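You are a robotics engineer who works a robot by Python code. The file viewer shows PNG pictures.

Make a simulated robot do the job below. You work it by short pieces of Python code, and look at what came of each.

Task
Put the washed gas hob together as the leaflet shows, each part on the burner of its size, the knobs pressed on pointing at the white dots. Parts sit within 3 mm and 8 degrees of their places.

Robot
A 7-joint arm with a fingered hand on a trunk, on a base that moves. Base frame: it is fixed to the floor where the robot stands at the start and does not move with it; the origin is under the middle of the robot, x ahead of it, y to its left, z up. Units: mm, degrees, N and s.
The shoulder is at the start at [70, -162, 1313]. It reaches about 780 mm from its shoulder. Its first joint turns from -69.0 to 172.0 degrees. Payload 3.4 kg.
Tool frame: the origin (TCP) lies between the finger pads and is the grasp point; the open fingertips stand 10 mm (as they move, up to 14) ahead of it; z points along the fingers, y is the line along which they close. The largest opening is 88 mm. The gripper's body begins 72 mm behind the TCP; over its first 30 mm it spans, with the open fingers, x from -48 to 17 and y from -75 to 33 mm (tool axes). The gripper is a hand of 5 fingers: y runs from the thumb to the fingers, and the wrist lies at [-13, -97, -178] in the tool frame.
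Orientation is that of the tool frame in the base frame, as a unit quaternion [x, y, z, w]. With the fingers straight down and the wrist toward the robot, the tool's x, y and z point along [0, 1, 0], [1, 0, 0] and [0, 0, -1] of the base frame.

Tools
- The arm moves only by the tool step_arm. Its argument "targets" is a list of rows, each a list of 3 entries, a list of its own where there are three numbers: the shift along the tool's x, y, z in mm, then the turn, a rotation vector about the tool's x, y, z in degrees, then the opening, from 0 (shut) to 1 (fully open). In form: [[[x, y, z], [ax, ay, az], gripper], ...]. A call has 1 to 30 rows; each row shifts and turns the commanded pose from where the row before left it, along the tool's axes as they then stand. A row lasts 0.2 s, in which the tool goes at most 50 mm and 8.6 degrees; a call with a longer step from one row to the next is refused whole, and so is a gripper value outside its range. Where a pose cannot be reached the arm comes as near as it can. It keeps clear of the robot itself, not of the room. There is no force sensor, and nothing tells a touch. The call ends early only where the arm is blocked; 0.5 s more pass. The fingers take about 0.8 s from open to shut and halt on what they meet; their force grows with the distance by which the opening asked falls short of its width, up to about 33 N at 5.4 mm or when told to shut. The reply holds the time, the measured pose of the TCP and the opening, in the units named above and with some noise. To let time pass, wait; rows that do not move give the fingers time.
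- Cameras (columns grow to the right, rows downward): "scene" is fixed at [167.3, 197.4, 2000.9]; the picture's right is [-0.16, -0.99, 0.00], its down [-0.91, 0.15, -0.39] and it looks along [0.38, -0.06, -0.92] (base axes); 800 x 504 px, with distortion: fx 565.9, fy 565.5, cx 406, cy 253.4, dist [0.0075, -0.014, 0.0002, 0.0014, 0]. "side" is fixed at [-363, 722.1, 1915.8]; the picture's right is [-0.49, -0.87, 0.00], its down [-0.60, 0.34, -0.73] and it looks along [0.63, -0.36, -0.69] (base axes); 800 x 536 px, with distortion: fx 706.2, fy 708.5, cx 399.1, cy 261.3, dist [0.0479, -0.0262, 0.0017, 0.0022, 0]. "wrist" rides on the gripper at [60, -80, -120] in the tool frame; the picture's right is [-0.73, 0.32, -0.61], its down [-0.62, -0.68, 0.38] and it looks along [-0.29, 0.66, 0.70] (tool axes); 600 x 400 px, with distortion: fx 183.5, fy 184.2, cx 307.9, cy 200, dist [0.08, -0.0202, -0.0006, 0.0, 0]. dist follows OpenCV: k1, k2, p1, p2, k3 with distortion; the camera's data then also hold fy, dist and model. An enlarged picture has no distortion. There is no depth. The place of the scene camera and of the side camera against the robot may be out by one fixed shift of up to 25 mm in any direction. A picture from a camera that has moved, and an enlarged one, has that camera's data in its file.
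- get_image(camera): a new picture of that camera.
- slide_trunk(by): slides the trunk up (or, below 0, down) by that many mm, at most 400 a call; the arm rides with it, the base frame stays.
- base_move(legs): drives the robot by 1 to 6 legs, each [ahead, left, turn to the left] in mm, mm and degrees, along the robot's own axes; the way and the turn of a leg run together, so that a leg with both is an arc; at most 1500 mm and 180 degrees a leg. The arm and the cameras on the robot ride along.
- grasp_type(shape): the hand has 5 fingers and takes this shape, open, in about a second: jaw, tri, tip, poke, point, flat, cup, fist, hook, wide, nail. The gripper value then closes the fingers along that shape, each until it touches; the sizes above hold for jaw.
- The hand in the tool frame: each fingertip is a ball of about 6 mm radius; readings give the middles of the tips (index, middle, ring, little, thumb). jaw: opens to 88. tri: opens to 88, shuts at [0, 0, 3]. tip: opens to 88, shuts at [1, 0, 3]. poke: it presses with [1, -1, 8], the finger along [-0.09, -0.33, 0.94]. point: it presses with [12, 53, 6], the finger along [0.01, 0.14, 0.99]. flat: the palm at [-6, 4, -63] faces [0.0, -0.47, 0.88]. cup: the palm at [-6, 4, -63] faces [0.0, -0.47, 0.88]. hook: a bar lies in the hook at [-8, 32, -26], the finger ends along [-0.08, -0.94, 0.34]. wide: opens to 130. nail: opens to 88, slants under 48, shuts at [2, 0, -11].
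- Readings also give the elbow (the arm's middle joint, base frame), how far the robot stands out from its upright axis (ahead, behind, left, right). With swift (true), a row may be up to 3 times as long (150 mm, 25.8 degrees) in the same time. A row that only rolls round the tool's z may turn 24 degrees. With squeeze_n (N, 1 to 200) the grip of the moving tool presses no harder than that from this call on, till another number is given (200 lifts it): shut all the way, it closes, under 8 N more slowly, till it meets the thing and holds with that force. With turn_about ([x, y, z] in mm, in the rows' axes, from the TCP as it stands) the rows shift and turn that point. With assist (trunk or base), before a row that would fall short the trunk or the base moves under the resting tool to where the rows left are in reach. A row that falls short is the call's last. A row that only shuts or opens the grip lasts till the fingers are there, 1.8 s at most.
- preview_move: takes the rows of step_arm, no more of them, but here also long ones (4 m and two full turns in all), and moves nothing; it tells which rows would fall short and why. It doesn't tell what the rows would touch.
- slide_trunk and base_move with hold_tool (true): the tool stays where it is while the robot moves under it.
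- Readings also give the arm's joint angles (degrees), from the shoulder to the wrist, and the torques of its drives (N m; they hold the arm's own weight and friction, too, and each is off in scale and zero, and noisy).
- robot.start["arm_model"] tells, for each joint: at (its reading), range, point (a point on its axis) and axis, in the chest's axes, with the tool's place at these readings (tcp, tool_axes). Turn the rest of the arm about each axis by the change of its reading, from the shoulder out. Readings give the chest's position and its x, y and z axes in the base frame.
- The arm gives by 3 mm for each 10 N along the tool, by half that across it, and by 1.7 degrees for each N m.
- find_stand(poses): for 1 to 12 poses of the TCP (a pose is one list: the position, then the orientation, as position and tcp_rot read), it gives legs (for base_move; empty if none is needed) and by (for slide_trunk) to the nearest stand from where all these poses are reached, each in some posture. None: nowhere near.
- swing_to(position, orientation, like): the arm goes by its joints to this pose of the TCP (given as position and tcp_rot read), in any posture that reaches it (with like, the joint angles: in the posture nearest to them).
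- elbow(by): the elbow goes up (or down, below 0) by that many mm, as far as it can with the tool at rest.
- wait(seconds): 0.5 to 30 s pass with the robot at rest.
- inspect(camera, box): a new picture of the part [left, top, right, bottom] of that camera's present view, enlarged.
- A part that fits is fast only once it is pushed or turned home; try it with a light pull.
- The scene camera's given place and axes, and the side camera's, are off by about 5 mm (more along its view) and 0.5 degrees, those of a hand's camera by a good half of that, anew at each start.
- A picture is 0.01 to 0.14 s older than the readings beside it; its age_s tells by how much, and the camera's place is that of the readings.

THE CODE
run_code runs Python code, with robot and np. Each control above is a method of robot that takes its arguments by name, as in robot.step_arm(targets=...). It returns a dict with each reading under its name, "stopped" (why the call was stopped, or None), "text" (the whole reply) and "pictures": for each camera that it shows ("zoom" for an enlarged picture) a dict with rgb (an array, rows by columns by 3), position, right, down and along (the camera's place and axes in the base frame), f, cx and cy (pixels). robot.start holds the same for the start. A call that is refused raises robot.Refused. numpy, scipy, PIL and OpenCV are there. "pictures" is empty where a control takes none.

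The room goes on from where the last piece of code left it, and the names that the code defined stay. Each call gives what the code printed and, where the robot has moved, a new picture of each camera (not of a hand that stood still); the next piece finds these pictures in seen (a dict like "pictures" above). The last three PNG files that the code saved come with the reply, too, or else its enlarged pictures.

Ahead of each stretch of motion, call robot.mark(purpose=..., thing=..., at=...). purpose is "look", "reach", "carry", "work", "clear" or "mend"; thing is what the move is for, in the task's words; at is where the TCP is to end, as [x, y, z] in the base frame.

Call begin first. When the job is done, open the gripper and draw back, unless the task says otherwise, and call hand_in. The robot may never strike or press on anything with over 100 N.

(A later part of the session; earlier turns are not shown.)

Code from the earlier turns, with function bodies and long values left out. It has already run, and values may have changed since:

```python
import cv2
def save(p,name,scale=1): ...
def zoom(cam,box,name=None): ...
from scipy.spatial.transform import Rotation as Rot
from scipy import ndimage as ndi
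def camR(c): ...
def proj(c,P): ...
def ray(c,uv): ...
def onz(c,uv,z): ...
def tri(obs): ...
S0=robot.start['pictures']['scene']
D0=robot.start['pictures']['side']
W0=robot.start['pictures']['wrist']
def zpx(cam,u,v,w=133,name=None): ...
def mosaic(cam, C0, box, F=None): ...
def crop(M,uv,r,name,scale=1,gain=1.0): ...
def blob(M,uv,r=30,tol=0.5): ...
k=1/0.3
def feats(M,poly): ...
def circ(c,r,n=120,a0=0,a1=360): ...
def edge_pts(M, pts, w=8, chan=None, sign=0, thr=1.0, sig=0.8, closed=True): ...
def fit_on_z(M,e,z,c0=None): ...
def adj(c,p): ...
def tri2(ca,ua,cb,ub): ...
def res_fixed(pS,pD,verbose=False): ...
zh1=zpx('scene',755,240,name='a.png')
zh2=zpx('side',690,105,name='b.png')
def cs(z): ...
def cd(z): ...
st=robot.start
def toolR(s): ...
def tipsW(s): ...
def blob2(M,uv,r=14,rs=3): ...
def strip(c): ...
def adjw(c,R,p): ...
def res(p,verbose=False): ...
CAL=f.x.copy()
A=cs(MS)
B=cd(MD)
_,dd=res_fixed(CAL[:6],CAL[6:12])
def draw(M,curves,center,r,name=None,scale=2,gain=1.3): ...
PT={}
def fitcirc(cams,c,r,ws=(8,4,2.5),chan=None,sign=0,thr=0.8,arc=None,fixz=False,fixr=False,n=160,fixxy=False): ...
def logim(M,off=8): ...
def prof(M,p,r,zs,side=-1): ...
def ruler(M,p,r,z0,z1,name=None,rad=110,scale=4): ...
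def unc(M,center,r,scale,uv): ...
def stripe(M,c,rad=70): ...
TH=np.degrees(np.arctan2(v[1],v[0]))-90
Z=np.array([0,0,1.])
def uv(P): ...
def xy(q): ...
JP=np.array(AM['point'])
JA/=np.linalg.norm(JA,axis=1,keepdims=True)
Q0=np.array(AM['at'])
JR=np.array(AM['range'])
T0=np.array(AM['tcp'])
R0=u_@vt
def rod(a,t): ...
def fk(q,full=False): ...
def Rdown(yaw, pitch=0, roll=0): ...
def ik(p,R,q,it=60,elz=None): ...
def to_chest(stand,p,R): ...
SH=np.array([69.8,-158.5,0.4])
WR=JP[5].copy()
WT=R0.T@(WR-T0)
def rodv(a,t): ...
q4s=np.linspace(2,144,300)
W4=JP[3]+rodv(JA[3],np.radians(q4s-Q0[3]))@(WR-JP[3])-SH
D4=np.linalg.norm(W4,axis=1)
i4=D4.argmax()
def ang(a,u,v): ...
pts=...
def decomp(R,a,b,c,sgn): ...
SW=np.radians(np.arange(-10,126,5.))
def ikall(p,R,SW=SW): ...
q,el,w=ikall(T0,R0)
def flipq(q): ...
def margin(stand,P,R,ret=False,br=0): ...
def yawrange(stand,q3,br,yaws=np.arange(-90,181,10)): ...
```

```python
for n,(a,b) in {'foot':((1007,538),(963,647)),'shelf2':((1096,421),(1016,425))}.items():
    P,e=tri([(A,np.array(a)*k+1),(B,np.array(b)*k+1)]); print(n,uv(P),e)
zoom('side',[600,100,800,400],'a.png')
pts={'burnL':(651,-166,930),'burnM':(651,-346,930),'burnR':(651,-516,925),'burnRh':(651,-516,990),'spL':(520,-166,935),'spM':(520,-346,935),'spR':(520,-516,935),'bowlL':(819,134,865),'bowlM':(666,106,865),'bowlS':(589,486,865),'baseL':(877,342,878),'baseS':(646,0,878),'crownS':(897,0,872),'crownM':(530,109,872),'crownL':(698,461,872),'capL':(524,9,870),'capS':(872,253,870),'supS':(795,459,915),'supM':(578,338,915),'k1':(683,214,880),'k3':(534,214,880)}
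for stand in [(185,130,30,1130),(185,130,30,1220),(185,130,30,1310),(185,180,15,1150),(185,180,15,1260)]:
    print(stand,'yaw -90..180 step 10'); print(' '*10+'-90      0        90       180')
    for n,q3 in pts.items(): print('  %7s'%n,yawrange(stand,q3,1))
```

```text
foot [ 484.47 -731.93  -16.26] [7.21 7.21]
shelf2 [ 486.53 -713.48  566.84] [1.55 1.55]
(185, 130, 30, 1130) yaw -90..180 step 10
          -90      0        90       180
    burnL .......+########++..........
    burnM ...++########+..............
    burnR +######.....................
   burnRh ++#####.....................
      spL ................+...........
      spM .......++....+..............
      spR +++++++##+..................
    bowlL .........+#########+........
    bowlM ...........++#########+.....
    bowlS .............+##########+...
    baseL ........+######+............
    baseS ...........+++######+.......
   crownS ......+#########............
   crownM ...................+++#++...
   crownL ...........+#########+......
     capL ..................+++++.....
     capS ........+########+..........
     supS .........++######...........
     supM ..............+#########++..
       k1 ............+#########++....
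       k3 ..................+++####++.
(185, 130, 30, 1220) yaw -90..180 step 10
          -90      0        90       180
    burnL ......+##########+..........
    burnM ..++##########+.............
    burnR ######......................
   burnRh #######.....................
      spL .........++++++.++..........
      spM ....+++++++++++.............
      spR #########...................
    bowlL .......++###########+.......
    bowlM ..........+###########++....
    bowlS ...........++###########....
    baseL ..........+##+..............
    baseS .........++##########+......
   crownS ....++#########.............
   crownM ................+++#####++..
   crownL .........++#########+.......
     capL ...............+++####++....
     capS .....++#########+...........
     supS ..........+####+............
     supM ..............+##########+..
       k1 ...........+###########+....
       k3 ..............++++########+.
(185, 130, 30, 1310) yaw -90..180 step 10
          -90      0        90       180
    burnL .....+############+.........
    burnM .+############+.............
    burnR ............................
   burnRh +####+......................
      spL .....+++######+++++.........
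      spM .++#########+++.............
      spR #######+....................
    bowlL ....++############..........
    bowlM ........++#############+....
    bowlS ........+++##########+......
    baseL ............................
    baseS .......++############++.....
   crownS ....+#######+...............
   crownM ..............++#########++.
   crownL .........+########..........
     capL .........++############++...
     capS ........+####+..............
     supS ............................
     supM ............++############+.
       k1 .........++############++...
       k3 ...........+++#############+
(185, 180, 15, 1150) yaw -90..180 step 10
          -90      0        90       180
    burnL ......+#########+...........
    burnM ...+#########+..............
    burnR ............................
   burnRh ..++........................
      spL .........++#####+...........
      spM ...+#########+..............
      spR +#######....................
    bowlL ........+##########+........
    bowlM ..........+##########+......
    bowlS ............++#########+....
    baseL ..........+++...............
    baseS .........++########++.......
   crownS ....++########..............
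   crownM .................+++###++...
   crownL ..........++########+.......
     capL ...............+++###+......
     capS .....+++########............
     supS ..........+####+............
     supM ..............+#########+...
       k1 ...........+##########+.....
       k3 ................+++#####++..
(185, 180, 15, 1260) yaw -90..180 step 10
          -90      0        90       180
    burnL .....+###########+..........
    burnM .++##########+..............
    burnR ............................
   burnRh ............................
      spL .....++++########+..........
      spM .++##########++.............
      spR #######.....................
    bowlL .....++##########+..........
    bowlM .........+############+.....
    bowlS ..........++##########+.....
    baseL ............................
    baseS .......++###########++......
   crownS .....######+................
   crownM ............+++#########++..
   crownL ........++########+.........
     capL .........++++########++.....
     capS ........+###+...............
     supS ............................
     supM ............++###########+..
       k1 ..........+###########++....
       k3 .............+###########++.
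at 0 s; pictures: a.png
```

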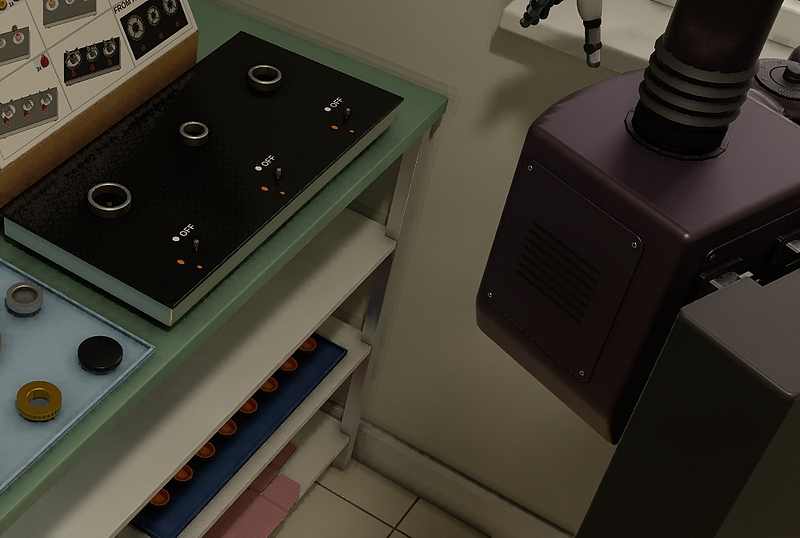

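```python
def show(r,keys=('time','position','tcp_rot','gripper_width','fingertips','joint angles','elbow','robot x, y, heading','chest position','stopped')):
    for k_ in keys: print(k_,r.get(k_))
    R=toolR(r); print('uvz',uv(r['position']),'yaw',round(np.degrees(np.arctan2(R[1,1],R[0,1]))-TH,2),'z axis',R[:,2]*57.3)
robot.mark(purpose='reach',thing='medium drip bowl',at=[586,335,865])
r=robot.grasp_type(shape='wide'); show(r); ST=r
zs=zpx('scene',745,240,name='a.png'); zd=zpx('side',685,100,name='b.png'); print(r['text'])
```

```text
time 0.9
position [447.9, -391.7, 1121.1]
tcp_rot [0.707, 0.707, 0.001, -0.001]
gripper_width 129.0
fingertips [[5.4, 70.3, -11.5], [-9.1, 70.2, -11.6], [-23.2, 69.5, -12.0], [-36.9, 63.9, -30.3], [-0.4, -70.1, -12.2]]
joint angles [90.3, 90.2, -93.0, 111.8, -106.9, 53.6, -152.8]
elbow [97.3, -471.8, 1314.3]
robot x, y, heading [2.6, 0.7, 0.2]
chest position [0.5, -2.9, 1313.4]
stopped None
uvz [ 281.09 -524.43 1121.1 ] yaw -20.64 z axis [  0.     0.16 -57.3 ]
time: 0.9
position: [447.9, -391.7, 1121.1]
tcp_rot: [0.707, 0.707, 0.001, -0.001]
gripper_width: 129.0
shape: wide
fingertips: [[5.4, 70.3, -11.5], [-9.1, 70.2, -11.6], [-23.2, 69.5, -12.0], [-36.9, 63.9, -30.3], [-0.4, -70.1, -12.2]]
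joint angles: [90.3, 90.2, -93.0, 111.8, -106.9, 53.6, -152.8]
joint torques: [5.31, -0.15, 5.34, -0.07, -0.22, -0.48, 0.04]
elbow: [97.3, -471.8, 1314.3]
trunk travel left (down, up): [-799.0, 141.0]
robot x, y, heading: [2.6, 0.7, 0.2]
stands out: [529.0, 261.0, 261.0, 533.0]
chest position: [0.5, -2.9, 1313.4]
chest axes: [[1.0, 0.0, -0.0001], [0.0, 1.0, 0.0024], [0.0001, -0.0024, 1.0]]
at 1 s; pictures: scene, wrist, side, a.png, b.png
```

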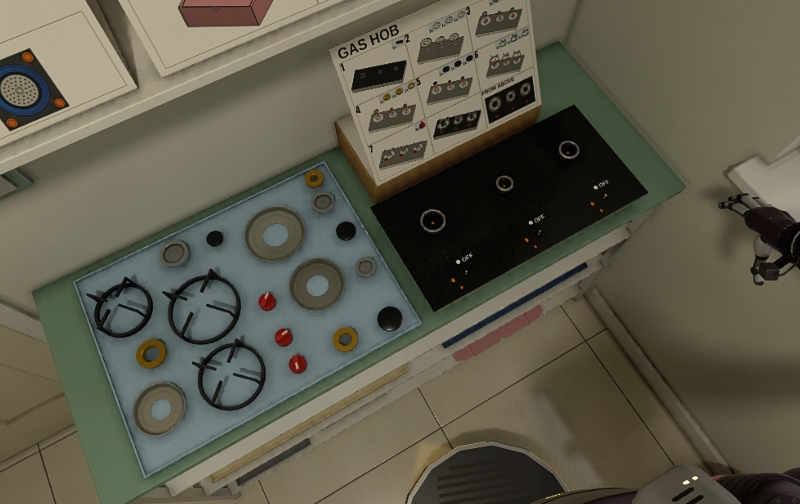

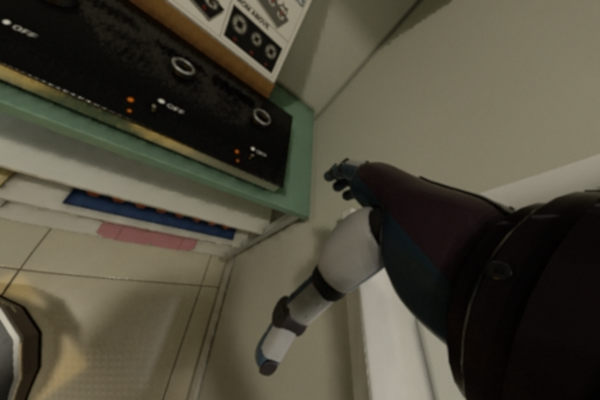

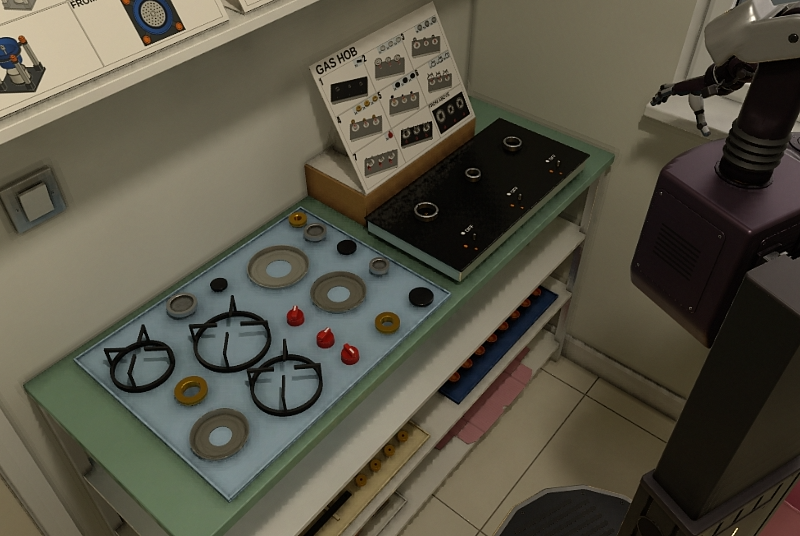

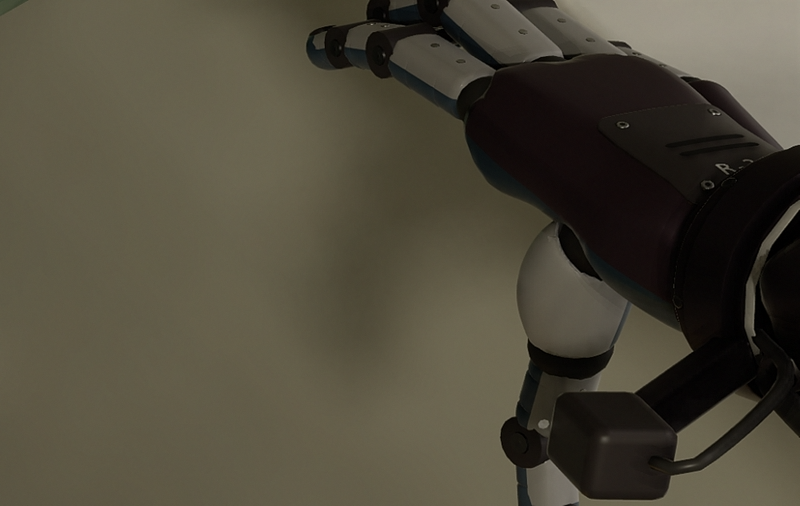

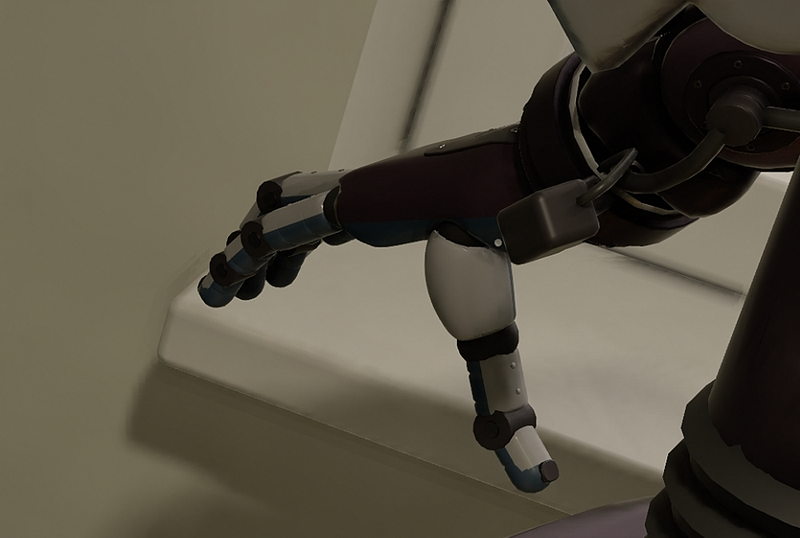

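```python
def toolview(c,s,x0,ylim=(-100,100),zlim=(-110,30),sc=5,gain=1.7):
    R=toolR(s); ys=np.arange(ylim[1],ylim[0],-1/sc); zs=np.arange(zlim[0],zlim[1],1/sc); Y,Zz=np.meshgrid(ys,zs)
    P=np.array(s['position'])+np.stack([np.full(Y.size,x0),Y.ravel(),Zz.ravel()],1)@R.T
    q=proj(c,P).astype(np.float32); im=cv2.remap(c['rgb'],q[:,0].reshape(Y.shape),q[:,1].reshape(Y.shape),cv2.INTER_CUBIC)
    im=(255*(im/255.)**(1/gain)).astype(np.uint8)
    for y in range(ylim[0],ylim[1],10):
        for z in range(zlim[0],zlim[1],10): cv2.circle(im,(int((ylim[1]-y)*sc),int((z-zlim[0])*sc)),3 if (y==0 or z==0) else 1,(255,255,0),-1)
    for t in (s['fingertips'][0],s['fingertips'][4]): cv2.circle(im,(int((ylim[1]-t[1])*sc),int((t[2]-zlim[0])*sc)),6*sc,(255,0,0),1)
    return im
save(toolview(cd(zd),ST,2.5),'a.png'); save(toolview(cd(zh2),st,2.5),'b.png')
zw2=zoom('wrist',[220,130,420,400],'c.png')
```

```text
at 1 s; pictures: a.png, b.png, c.png
```

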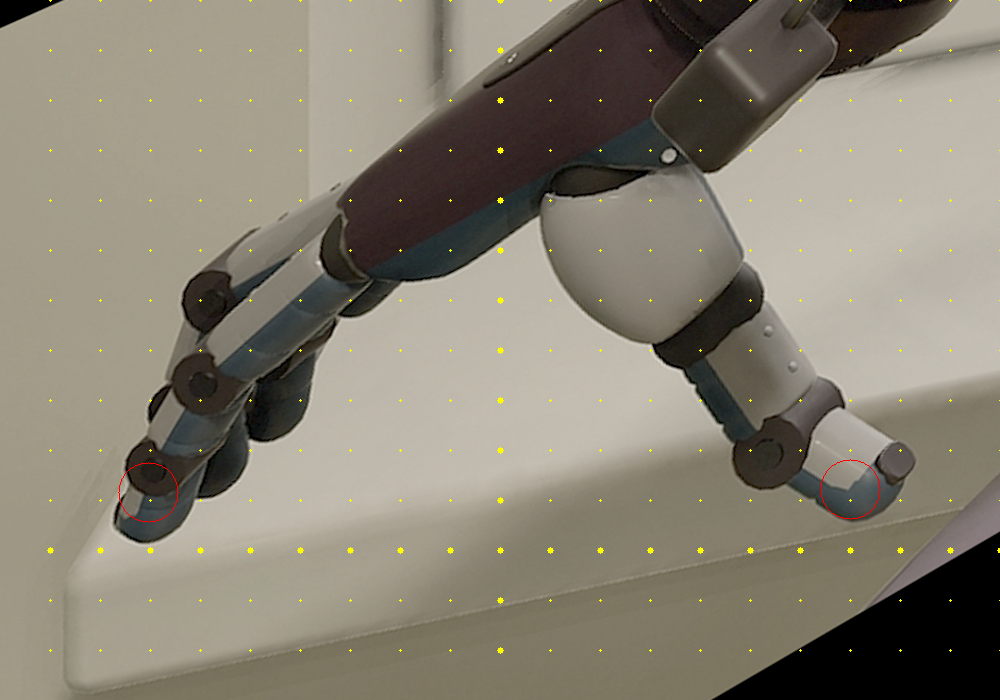

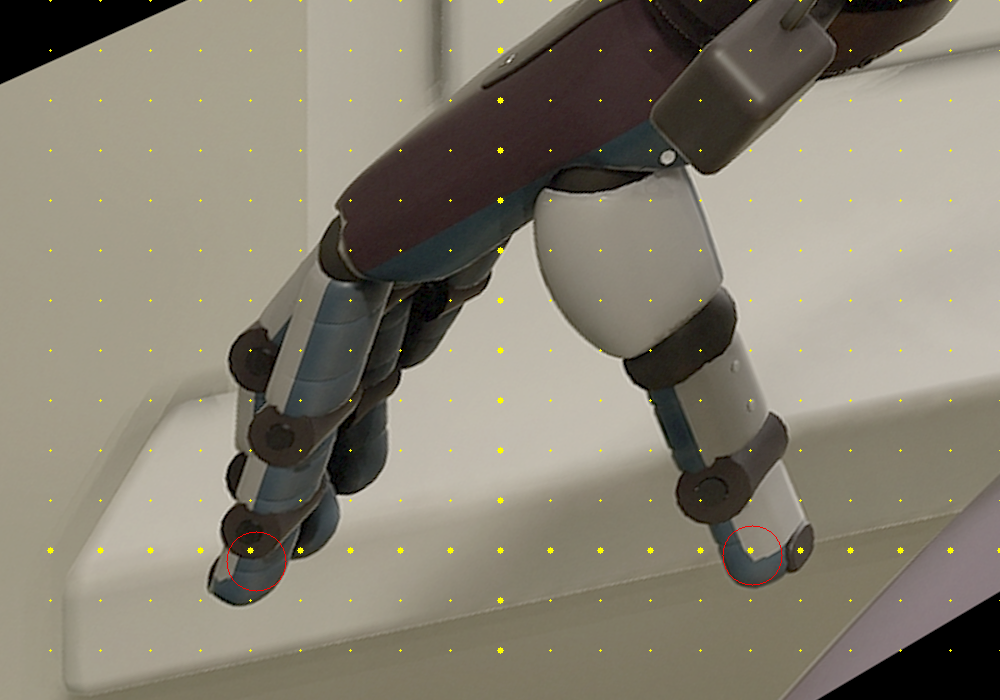

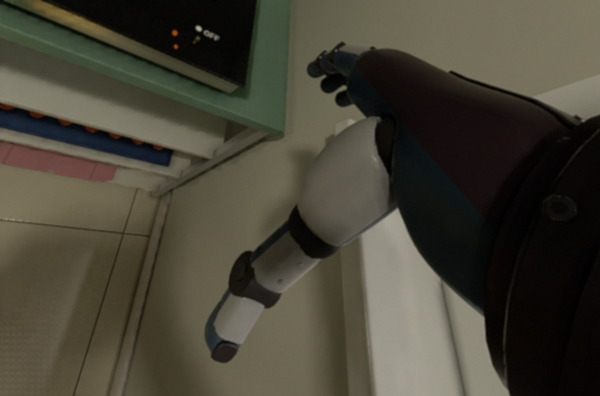

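```python
STAND=(182,130,30,1220)
cS=uv(PT['bowlS']); psi=62
def dirv(a): return np.array([np.cos(np.radians(a)),np.sin(np.radians(a)),0])
pre=xy(cS*[1,1,0]-62*dirv(psi)+[0,0,965]); Rpre=Rdown(TH+psi,-8)
pc,Rc=to_chest(STAND,pre,Rpre); q,el,w=ikall(pc,Rc); qf=flipq(q)
for i in range(8,22,2): print(np.degrees(SW[i]).round(),qf[i],el[i])
like=qf[int(np.argmin(abs(np.degrees(SW)-65)))]
p0=pc+np.array(ST['chest position']); print(p0,like)
# path of the TCP if the joints move evenly
qa=np.array(ST['joint angles'])
for s in np.linspace(0,1,9):
    P,R=fk(qa+(like-qa)*s); c=P+R@[60,-80,-120]; print(round(s,2),uv(P+[0,0,1313]),uv(c+[0,0,1313]))
```

```text
30.0 [ 35.04   8.4  -43.41 113.85  18.05 -88.36  22.6 ] [ 263.93 -184.79 -240.12]
40.0 [ 40.8   13.65 -50.88 113.85  22.08 -85.29  31.  ] [ 283.04 -210.42 -218.83]
50.0 [ 47.37  18.09 -59.04 113.85  25.65 -81.67  39.22] [ 301.4  -231.61 -192.58]
60.0 [ 54.71  21.55 -67.9  113.85  28.69 -77.58  47.29] [ 318.47 -247.72 -162.17]
70.0 [ 62.69  23.86 -77.35 113.85  31.17 -73.11  55.29] [ 333.72 -258.26 -128.53]
80.0 [ 71.09  24.9  -87.18 113.85  33.02 -68.36  63.31] [ 346.69 -262.9   -92.67]
90.0 [ 79.58  24.61 -97.11 113.85  34.19 -63.41  71.45] [ 356.98 -261.5   -55.69]
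[ 478.22   68.98 1058.4 ] [ 58.63  22.85 -72.56 113.85  30.01 -75.39  51.3 ]
0.0 [ 282.27 -518.31 1122.84] [ 228.7  -433.88 1242.84]
0.12 [ 369.96 -405.01 1155.41] [ 293.09 -392.82 1290.85]
0.25 [ 429.87 -318.39 1215.21] [ 341.86 -385.08 1325.7 ]
0.38 [ 475.38 -276.65 1270.34] [ 382.78 -393.72 1316.39]
0.5 [ 515.76 -268.28 1288.26] [ 412.03 -381.87 1261.08]
0.62 [ 546.9  -263.03 1256.09] [ 419.49 -325.96 1191.23]
0.75 [ 555.34 -234.47 1187.63] [ 404.65 -235.04 1146.5 ]
0.88 [ 530.37 -176.12 1112.49] [ 381.77 -138.94 1143.09]
1.0 [ 472.46 -101.1  1057.77] [ 366.6   -61.14 1165.46]
at 1 s; pictures: none, as the robot has not moved
```

```python
psi=85
pre=xy(cS*[1,1,0]-52*dirv(psi)+[0,0,965]); Rpre=Rdown(TH+psi,-8)
pc,Rc=to_chest(STAND,pre,Rpre); q,el,w=ikall(pc,Rc); qf=flipq(q)
like=qf[int(np.argmin(abs(np.degrees(SW)-60)))]
p0=pc+np.array(ST['chest position']); print(p0,like)
robot.mark(purpose='reach',thing='small drip bowl',at=[float(x) for x in xy(cS*[1,1,0]-48*dirv(psi)+[0,0,868])])
r=robot.grasp_type(shape='tri'); show(r)
try:
    r=robot.swing_to(position=[float(x) for x in p0],orientation=[float(x) for x in Rot.from_matrix(Rc).as_quat()],like=[float(x) for x in like]); show(r); ST=r
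except robot.Refused as e: print('refused',e)
```

```text
[ 500.97   59.24 1058.4 ] [ 55.5   25.07 -62.33 103.36  52.33 -62.25  12.35]
time 1.8
position [447.8, -391.8, 1121.1]
tcp_rot [0.707, 0.707, 0.001, -0.001]
gripper_width 81.4
fingertips [[7.0, 49.9, 1.6], [-7.9, 51.2, 3.7], [-20.6, -6.1, -43.2], [-31.5, -7.8, -45.1], [2.4, -50.8, 0.9]]
joint angles [90.3, 90.2, -93.0, 111.8, -106.9, 53.6, -152.8]
elbow [97.3, -471.8, 1314.3]
robot x, y, heading [2.6, 0.7, 0.2]
chest position [0.4, -2.9, 1313.4]
stopped None
uvz [ 280.97 -524.49 1121.1 ] yaw -20.64 z axis [  0.     0.16 -57.3 ]
time 6.1
position [501.4, 59.5, 1058.1]
tcp_rot [0.298, 0.952, 0.066, 0.02]
gripper_width 80.6
fingertips [[6.5, 49.1, 1.7], [-7.8, 49.5, 3.3], [-21.2, -6.5, -45.8], [-30.8, -7.4, -52.1], [0.0, -51.2, 1.2]]
joint angles [55.4, 24.7, -62.0, 103.2, 52.4, -62.8, 11.9]
elbow [315.2, -266.6, 1160.0]
robot x, y, heading [2.6, 0.7, 0.2]
chest position [1.4, -1.8, 1314.4]
stopped None
uvz [ 490.19 -121.05 1058.1 ] yaw 34.59 z axis [  4.44   6.52 -56.75]
at 6 s; pictures: scene, wrist, side
```

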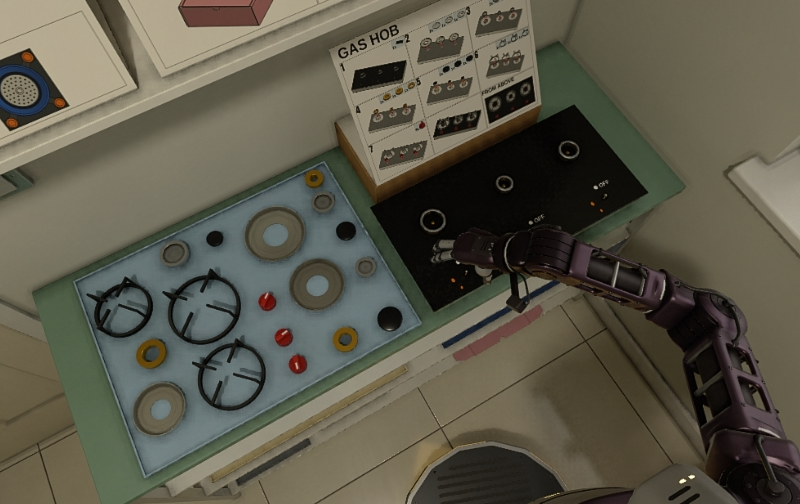

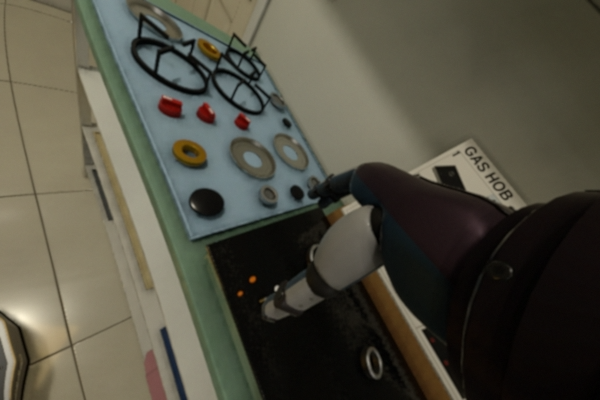

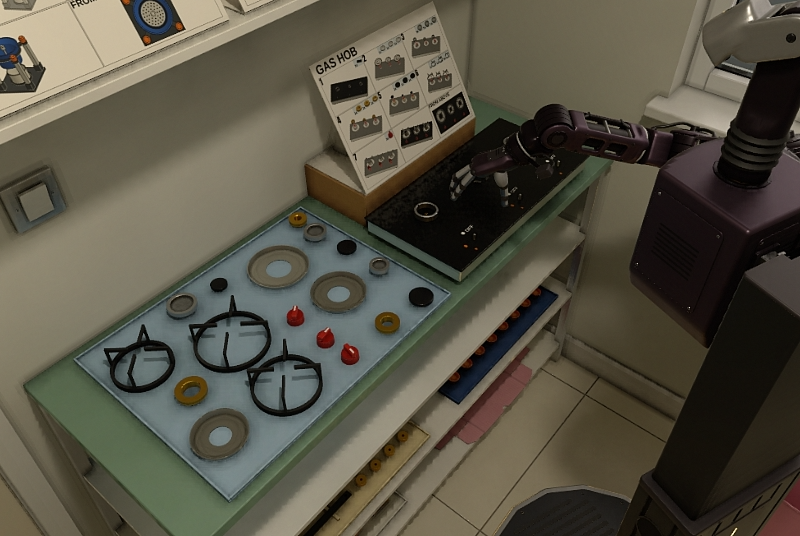

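```python
WZ=[(zoom('wrist',[200,110,350,210],'a.png'),ST),(zoom('wrist',[200,240,350,340],'b.png'),ST),(zoom('wrist',[100,0,250,100]),ST),(zoom('wrist',[300,300,450,400]),ST)]
TZ=[(zpx('scene',470,265),zpx('side',485,175,name='c.png'),ST)]
def row(Pa,Ra,Pb,Rb,g):
    return [[float(x) for x in Ra.T@(Pb-Pa)],[float(x) for x in np.degrees(Rot.from_matrix(Ra.T@Rb).as_rotvec())],float(g)]
Pn,Rn=np.array(ST['position']),toolR(ST)
for n,y in (('capL',70),('capL',100),('crownM',90),('spL',20),('spL',60),('spL',90),('baseS',50),('baseL',35),('supS',45),('burnR',-50),('spR',-60)):
    pc,Rc=to_chest(STAND,xy(pts[n]),Rdown(TH+y)); 
    rr=robot.preview_move(targets=[row(Pn,Rn,pc+np.array(ST['chest position']),Rc,1)]); print(n,y,rr['text'][:300])
```

```text
capL 70 every row is in reach
fingertips at the last pose, as now bent (base frame): [[269.0, -240.0, 962.0], [279.0, -251.0, 961.0], [244.0, -297.0, 1010.0], [250.0, -305.0, 1016.0], [196.0, -309.0, 963.0]]
capL 100 every row is in reach
fingertips at the last pose, as now bent (base frame): [[246.0, -228.0, 962.0], [260.0, -233.0, 961.0], [253.0, -290.0, 1010.0], [262.0, -294.0, 1016.0], [218.0, -325.0, 963.0]]
crownM 90 every row is in reach
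fingertips at the last pose, as now bent (base frame): [[310.0, -147.0, 964.0], [323.0, -154.0, 963.0], [306.0, -209.0, 1012.0], [314.0, -215.0, 1018.0], [265.0, -237.0, 965.0]]
spL 20 would fall short: row 1 (row 1: joint 4 at its end (1 is at the shoulder); short by 381.0 mm and 41.0 degrees; another posture of the arm reaches the last pose; with assist the robot looks for a place from which the rows are in reach)
fingertips at the last pose, as now bent (base frame): [[193.0, -
spL 60 would fall short: row 1 (row 1: joint 4 at its end (1 is at the shoulder); short by 302.0 mm and 13.0 degrees; another posture of the arm reaches the last pose; with assist the robot looks for a place from which the rows are in reach)
fingertips at the last pose, as now bent (base frame): [[183.0, -
spL 90 every row is in reach
fingertips at the last pose, as now bent (base frame): [[162.0, -380.0, 1027.0], [176.0, -387.0, 1026.0], [159.0, -442.0, 1075.0], [167.0, -448.0, 1081.0], [118.0, -470.0, 1028.0]]
baseS 50 every row is in reach
fingertips at the last pose, as now bent (base frame): [[380.0, -323.0, 970.0], [386.0, -337.0, 969.0], [338.0, -368.0, 1018.0], [340.0, -377.0, 1024.0], [288.0, -363.0, 971.0]]
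baseL 35 every row is in reach
fingertips at the last pose, as now bent (base frame): [[756.0, -156.0, 971.0], [759.0, -171.0, 970.0], [704.0, -188.0, 1019.0], [704.0, -198.0, 1025.0], [657.0, -171.0, 972.0]]
supS 45 every row is in reach
fingertips at the last pose, as now bent (base frame): [[742.0, -5.0, 1008.0], [746.0, -19.0, 1007.0], [696.0, -46.0, 1056.0], [697.0, -56.0, 1062.0], [647.0, -37.0, 1009.0]]
burnR -50 would fall short: row 1 (row 1: joint 4 at its end (1 is at the shoulder); short by 643.0 mm and 91.0 degrees; another posture of the arm reaches the last pose; with assist the robot looks for a place from which the rows are in reach)
fingertips at the last pose, as now bent (base frame): [[96.0, -8
spR -60 would fall short: row 1 (row 1: joint 4 at its end (1 is at the shoulder); short by 743.0 mm and 113.0 degrees; another posture of the arm reaches the last pose; with assist the robot looks for a place from which the rows are in reach)
fingertips at the last pose, as now bent (base frame): [[-26.0,
at 14 s; pictures: scene, wrist, side, a.png, b.png, c.png
```

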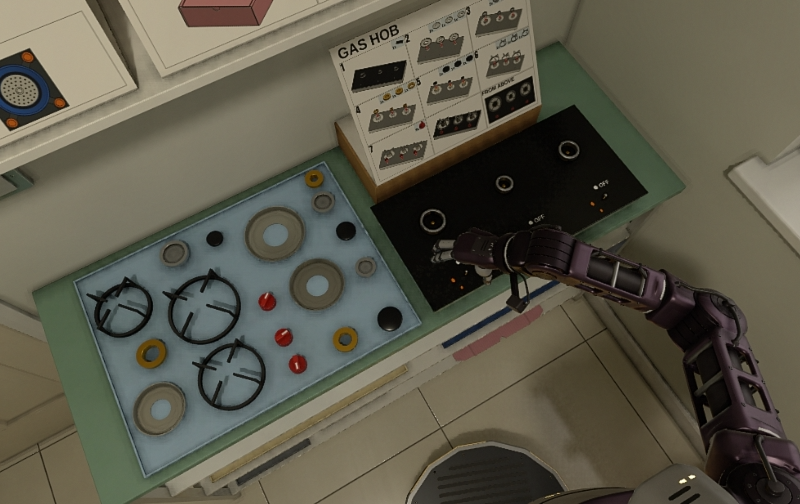

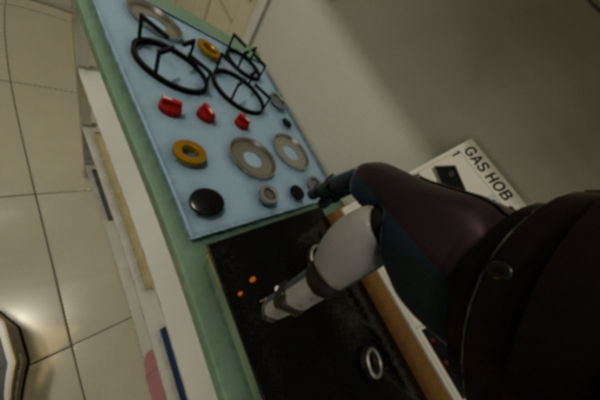

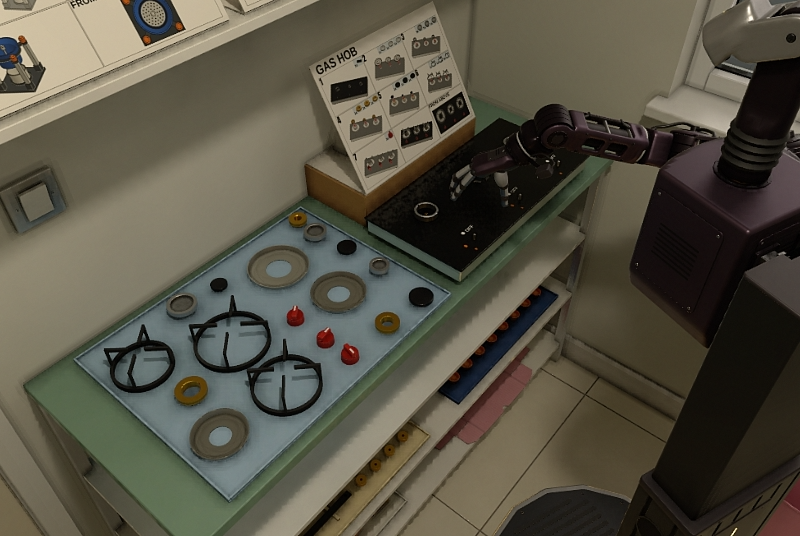

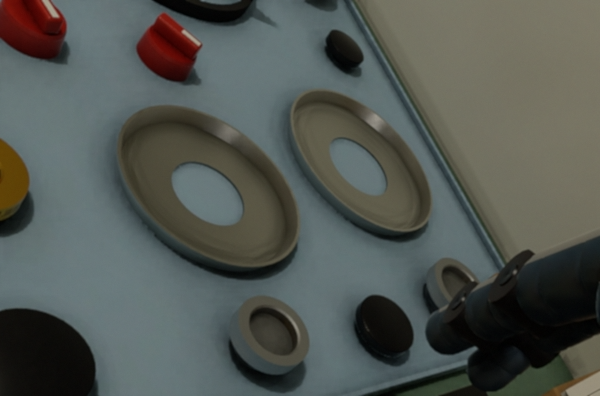

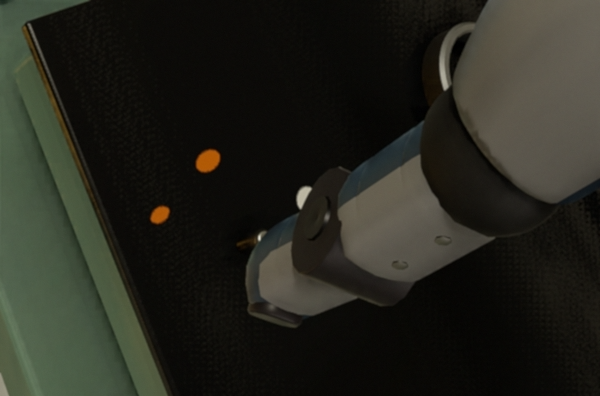

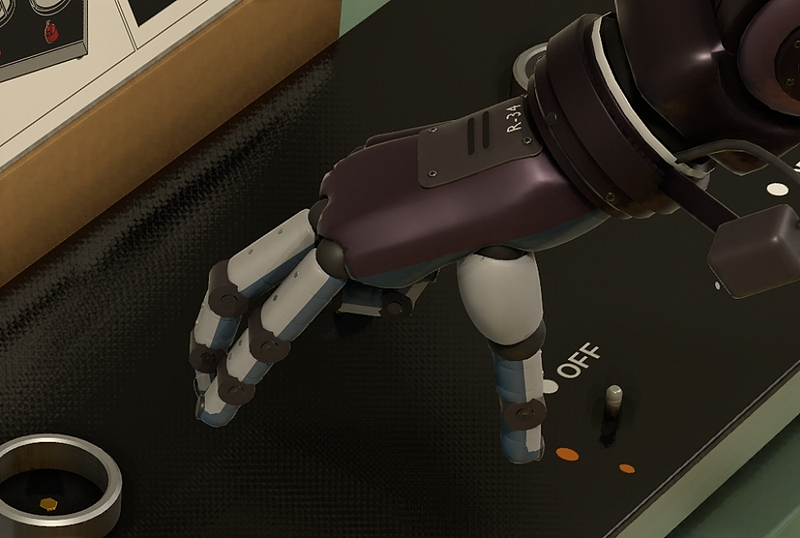

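```python
def leg_to(s,u,v,h):
    x,y,hd=s['robot x, y, heading']; d=xy([u,v,0])[:2]-[x,y]; th=np.radians(TH+h-hd)
    Rm=rod([0,0,1],-(np.radians(hd)+th/2))[:2,:2]; sc=np.sinc(th/2/np.pi); a=Rm@d/sc
    return [float(a[0]),float(a[1]),float(np.degrees(th))]
lg=leg_to(ST,178,130,30); print(lg)
r=robot.base_move(legs=[lg]); show(r); print(uv([*r['robot x, y, heading'][:2],0]),uv(r['chest position']))
if r['stopped'] is None:
    r=robot.slide_trunk(by=-93); show(r); ST=r
```

```text
[191.69688764348928, 119.00164328681682, 50.43832887208376]
time 19.3
position [382.6, 611.6, 1057.9]
tcp_rot [-0.144, 0.987, 0.068, -0.011]
gripper_width 80.6
fingertips [[6.5, 49.1, 1.7], [-7.8, 49.5, 3.3], [-21.2, -6.5, -45.8], [-30.8, -7.4, -52.1], [0.0, -51.2, 1.2]]
joint angles [55.4, 24.8, -62.0, 103.2, 52.4, -62.7, 12.0]
elbow [523.6, 263.9, 1159.1]
robot x, y, heading [116.0, 180.6, 51.3]
chest position [117.6, 182.7, 1313.8]
stopped None
uvz [ 573.62  437.5  1057.9 ] yaw 85.95 z axis [ -2.37   7.51 -56.76]
[172.21 128.12   0.  ] [ 174.45  129.52 1313.8 ]
time 21.3
position [382.1, 611.2, 966.6]
tcp_rot [-0.144, 0.987, 0.069, -0.011]
gripper_width 80.6
fingertips [[6.5, 49.1, 1.7], [-7.8, 49.5, 3.3], [-21.2, -6.5, -45.8], [-30.8, -7.4, -52.1], [0.0, -51.2, 1.2]]
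joint angles [55.4, 24.7, -61.9, 103.2, 52.4, -62.8, 11.8]
elbow [521.6, 264.2, 1066.8]
robot x, y, heading [116.0, 180.6, 51.3]
chest position [116.9, 182.0, 1220.8]
stopped None
uvz [573.01 437.3  966.6 ] yaw 85.96 z axis [ -2.38   7.62 -56.74]
at 22 s; pictures: scene, wrist, side
```

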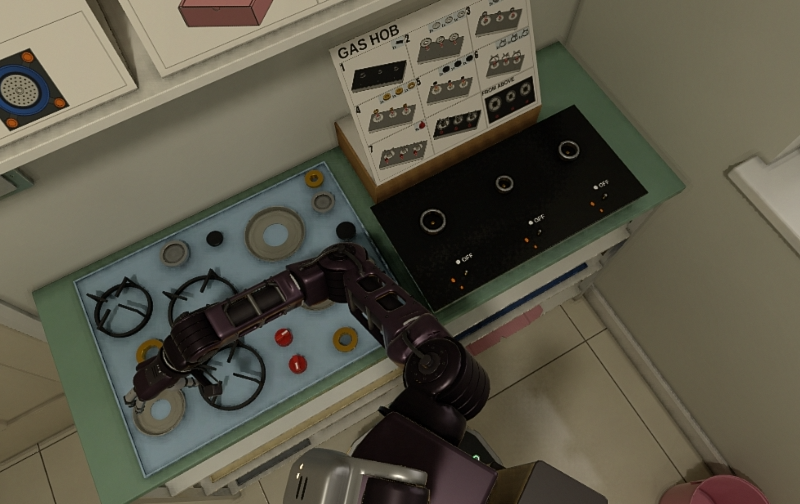

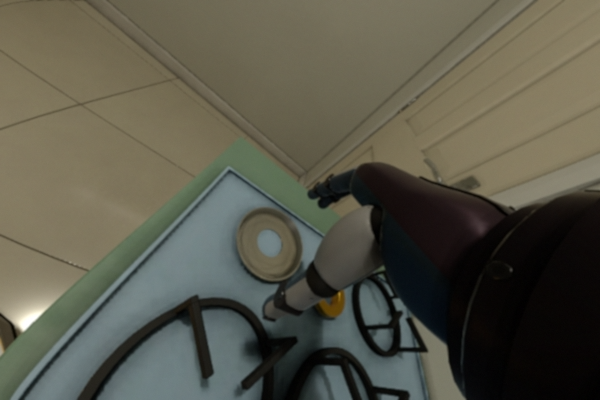

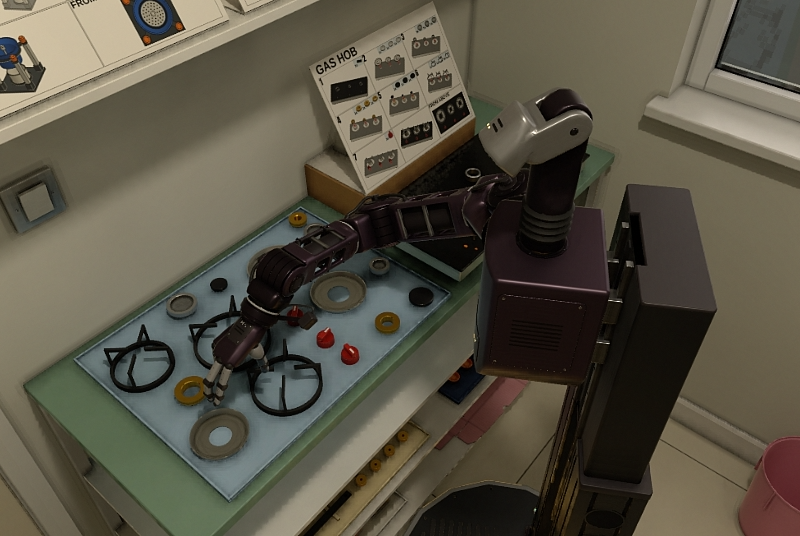

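```python
def zP(cam,P,w=133,name=None):
    C=cs(S0) if cam=='scene' else cd(D0); q=proj(C,P)[0]; z=zpx(cam,q[0],q[1],w,name); return cs(z) if cam=='scene' else cd(z)
WZ+=[(zoom('wrist',[215,200,350,290],'a.png'),ST),(zoom('wrist',[170,270,370,400]),ST)]
Pn,Rn=np.array(ST['position']),toolR(ST)
q=proj(cs(S0),Pn+Rn@[0,0,-50])[0]; q2=proj(cd(D0),Pn+Rn@[0,0,-50])[0]
TZ.append((zpx('scene',*q,name='b.png'),zpx('side',*q2,name='c.png'),ST))
cw=adjw(WZ[4][0],Rn,CAL[15:21]); print(proj(cw,dd['hS']))
print(fitcirc([cw],dd['hS'],19.6,ws=(15,6,3),chan=[-1,0,1],sign=-1,fixz=True),dd['hS'])
print(proj(cs(TZ[1][0]),tipsW(ST)),proj(cd(TZ[1][1]),tipsW(ST)))
```

```text
[[235.27 194.15]]
(array([380.29, 665.86, 857.56,  19.64]), 0.0, 1.0, [160]) [379.84 662.16 857.56]
[[285.47 384.45]
 [272.86 340.97]
 [408.67 181.32]
 [396.56 144.31]
 [622.26 223.09]] [[268.05 507.29]
 [235.87 481.63]
 [370.07 227.74]
 [350.54 190.74]
 [554.38 312.39]]
at 25 s; pictures: a.png, b.png, c.png
```

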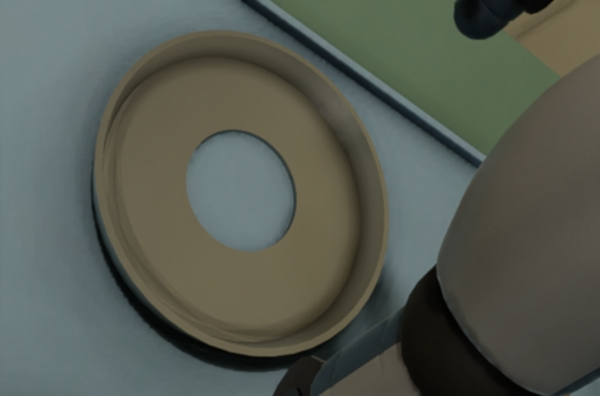

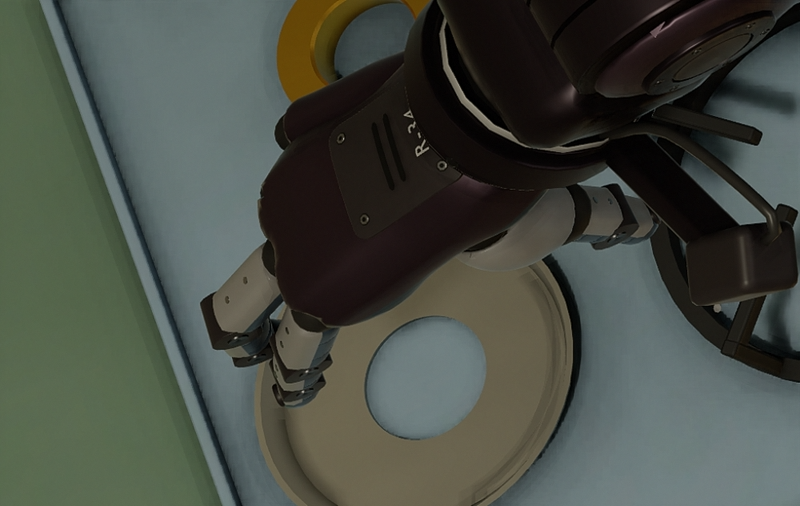

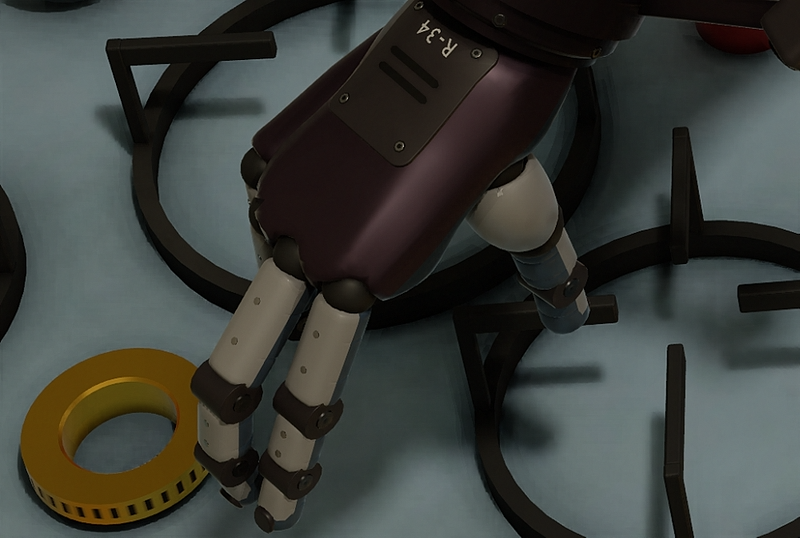

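```python
save(TZ[0][0],'a.png')
def intool(s,P): return toolR(s).T@(P-np.array(s['position']))
SC0={'s1':((623,125),(406,116)),'s2':((714,112),(478,99))}
SC2={'s1':((364,219),(399,146)),'s2':((442,165),(476,53)),'s3':((340,138),(344,98))}
for nm,SC,(a,b,s) in (('p0',SC0,(zh1,zh2,st)),('p2',SC2,TZ[1])):
    for n,(ua,ub) in SC.items():
        P,e=tri([(cs(a),ua),(cd(b),ub)]); print(nm,n,P,e,intool(s,P))
for i,nm in ((0,'hM'),(0,'hL')):
    cw=adjw(WZ[i][0],toolR(WZ[i][1]),CAL[15:21]); print(nm,fitcirc([cw],dd[nm],{'hM':23.6,'hL':27.6}[nm],ws=(15,6,3),chan=[-1,0,1],sign=-1,fixz=True),dd[nm])
cw=adjw(WZ[1][0],toolR(WZ[1][1]),CAL[15:21]); print(proj(cw,dd['oL1']),proj(cw,dd['oL2']),blob2(cw,(208,160),30),blob2(cw,(160,214),30))
for i in range(3):
    r=robot.get_image(camera='wrist'); print({k_:r.get(k_) for k_ in ('time','position','tcp_rot')},r['pictures']['wrist']['position'],r['pictures']['wrist']['along'].tolist())
```

```text
p0 s1 [ 448.48 -392.93 1217.19] [0.3 0.3] [ -1.16   0.98 -95.6 ]
p0 s2 [ 446.74 -419.77 1216.6 ] [3.21 3.21] [-28.    -0.76 -95.08]
p2 s1 [ 385.05  596.1  1061.62] [0.01 0.01] [  1.67  -1.92 -96.22]
p2 s2 [ 392.92  569.61 1075.67] [0.05 0.05] [   1.72  -27.32 -113.99]
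p2 s3 [ 408.38  603.01 1061.3 ] [0.09 0.09] [-22.67  -2.   -95.96]
hM (array([586.86, 336.76, 857.53,  23.55]), 0.0, 1.0, [160]) [586.11 334.67 857.53]
hL (array([720.27, 416.97, 857.47,  27.4 ]), 0.01, 0.78, [160]) [719.04 414.57 857.47]
[[208.05 167.38]] [[160.1  222.02]] [207.54 160.46] [159.56 214.38]
{'time': None, 'position': None, 'tcp_rot': None} [ 351.3  502.6 1072.5] [0.0649, 0.7987, -0.5982]
{'time': None, 'position': None, 'tcp_rot': None} [ 351.3  502.6 1072.5] [0.0649, 0.7987, -0.5982]
{'time': None, 'position': None, 'tcp_rot': None} [ 351.3  502.6 1072.5] [0.065, 0.7986, -0.5982]
at 28 s; pictures: a.png
```

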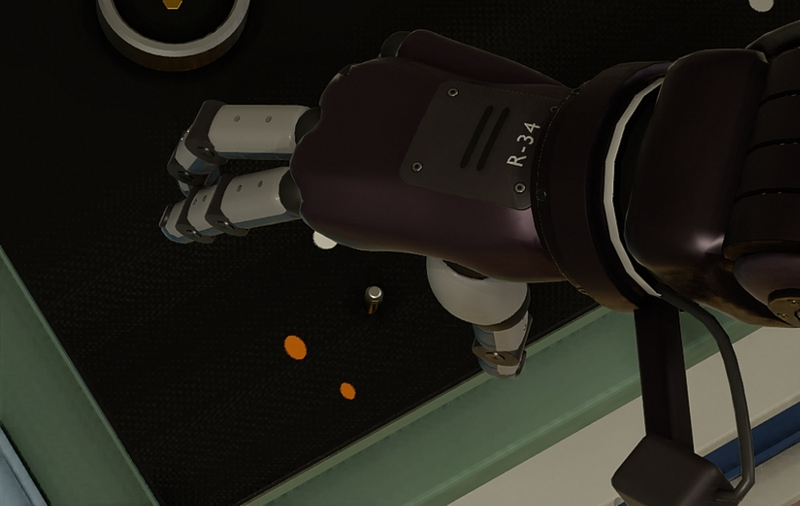

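```python
def ringc(c,q,r=3.2):
    g=ndi.gaussian_filter(c['rgb'].astype(float).sum(2),0.6); best=None
    x0,y0=int(round(q[0])),int(round(q[1])); a=g[y0-7:y0+8,x0-7:x0+8]; a=np.clip(a-np.percentile(a,45),0,None); a=np.minimum(a,np.percentile(a,85))
    yy,xx=np.mgrid[-7:8,-7:8]; a=a*(xx**2+yy**2<44)
    return np.array([x0+(a*xx).sum()/a.sum(),y0+(a*yy).sum()/a.sum()])
WC=np.array([60,-80,-120.])
print(toolR(st).T@(W0['position']-np.array(st['position'])),[ (toolR(s).T@(z['position']-np.array(s['position']))).round(2) for z,s in WZ])
print([ (camR(z)@toolR(s)).round(4) for z,s in (WZ[0],WZ[4],(W0,st))])
RW=np.mean([camR(z)@toolR(s) for z,s in (WZ[0],WZ[4],(W0,st))],0); u_,s_,vt=np.linalg.svd(RW); RW=u_@vt
WC=np.mean([toolR(s).T@(z['position']-np.array(s['position'])) for z,s in (WZ[0],WZ[4],(W0,st))],0); print(WC)
SCR=[(0,zh1,zh2,st,{'s1':((623,125),(406,116)),'s2':((708,185),(478,99))}),
(0,TZ[0][0],TZ[0][1],TZ[0][2],{'s1':((417,167),(432,173)),'s2':((520,188),(527,141)),'s3':((453,93),(434,130))}),
(1,TZ[1][0],TZ[1][1],TZ[1][2],SC2)]
for b_,a,b,s,SC in SCR:
    for n,(ua,ub) in SC.items():
        P,e=tri([(cs(a),ua),(cd(b),ub)]); print(n,P,e,intool(s,P))
```

```text
[  60.74  -81.2  -119.83] [array([  60.71,  -79.82, -119.24]), array([  60.71,  -79.82, -119.24]), array([  60.71,  -79.82, -119.24]), array([  60.71,  -79.82, -119.24]), array([  60.75,  -79.57, -118.13]), array([  60.75,  -79.57, -118.13])]
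[array([[-0.73,  0.32, -0.61],
       [-0.62, -0.68,  0.38],
       [-0.29,  0.66,  0.7 ]]), array([[-0.73,  0.32, -0.61],
       [-0.62, -0.68,  0.38],
       [-0.29,  0.66,  0.7 ]]), array([[-0.72,  0.32, -0.61],
       [-0.62, -0.68,  0.38],
       [-0.29,  0.66,  0.7 ]])]
[  60.74  -80.2  -119.07]
s1 [ 448.48 -392.93 1217.19] [0.3 0.3] [ -1.16   0.98 -95.6 ]
s2 [ 423.23 -392.11 1235.6 ] [0.13 0.13] [  -0.29  -24.27 -114.  ]
s1 [ 494.01   47.3  1154.24] [0.07 0.07] [ -0.76  -0.87 -97.19]
s2 [ 478.37   24.41 1167.76] [0.06 0.06] [  -0.95  -26.47 -114.39]
s3 [ 513.62   33.15 1153.81] [0.19 0.19] [-24.94  -1.37 -96.85]
s1 [ 385.05  596.1  1061.62] [0.01 0.01] [  1.67  -1.92 -96.22]
s2 [ 392.92  569.61 1075.67] [0.05 0.05] [   1.72  -27.32 -113.99]
s3 [ 408.38  603.01 1061.3 ] [0.09 0.09] [-22.67  -2.   -95.96]
at 28 s; pictures: none, as the robot has not moved
```

```python
rs=[robot.wait(seconds=0.5) for i in range(3)]
wp=robot.get_image(camera='wrist')['pictures']['wrist']
for r in rs: print(r['position'],r['tcp_rot'],r['joint angles'],r['chest position'],toolR(r).T@(wp['position']-np.array(r['position'])))
print(wp['position'],WZ[4][0]['position'])
print((camR(wp)@toolR(rs[-1])).round(4).tolist()); print(RW.round(4).tolist())
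```

```text
[382.6, 611.0, 965.0] [-0.144, 0.987, 0.068, -0.011] [55.3, 24.7, -61.9, 103.1, 52.4, -62.8, 11.8] [117.0, 182.0, 1220.8] [  61.21  -79.27 -119.4 ]
[382.6, 611.0, 965.0] [-0.144, 0.987, 0.068, -0.011] [55.3, 24.7, -61.9, 103.1, 52.4, -62.7, 11.8] [117.0, 182.0, 1220.8] [  61.21  -79.27 -119.4 ]
[382.6, 611.0, 965.0] [-0.144, 0.987, 0.068, -0.011] [55.3, 24.7, -61.9, 103.1, 52.4, -62.8, 11.8] [117.0, 182.0, 1220.8] [  61.21  -79.27 -119.4 ]
[ 351.3  502.6 1072.5] [ 351.3  502.6 1072.6]
[[-0.7249, 0.3216, -0.6091], [-0.6239, -0.6813, 0.3829], [-0.2918, 0.6576, 0.6946]]
[[-0.7253, 0.3229, -0.608], [-0.6239, -0.6816, 0.3823], [-0.291, 0.6566, 0.6958]]
at 32 s; pictures: scene, wrist, side
```

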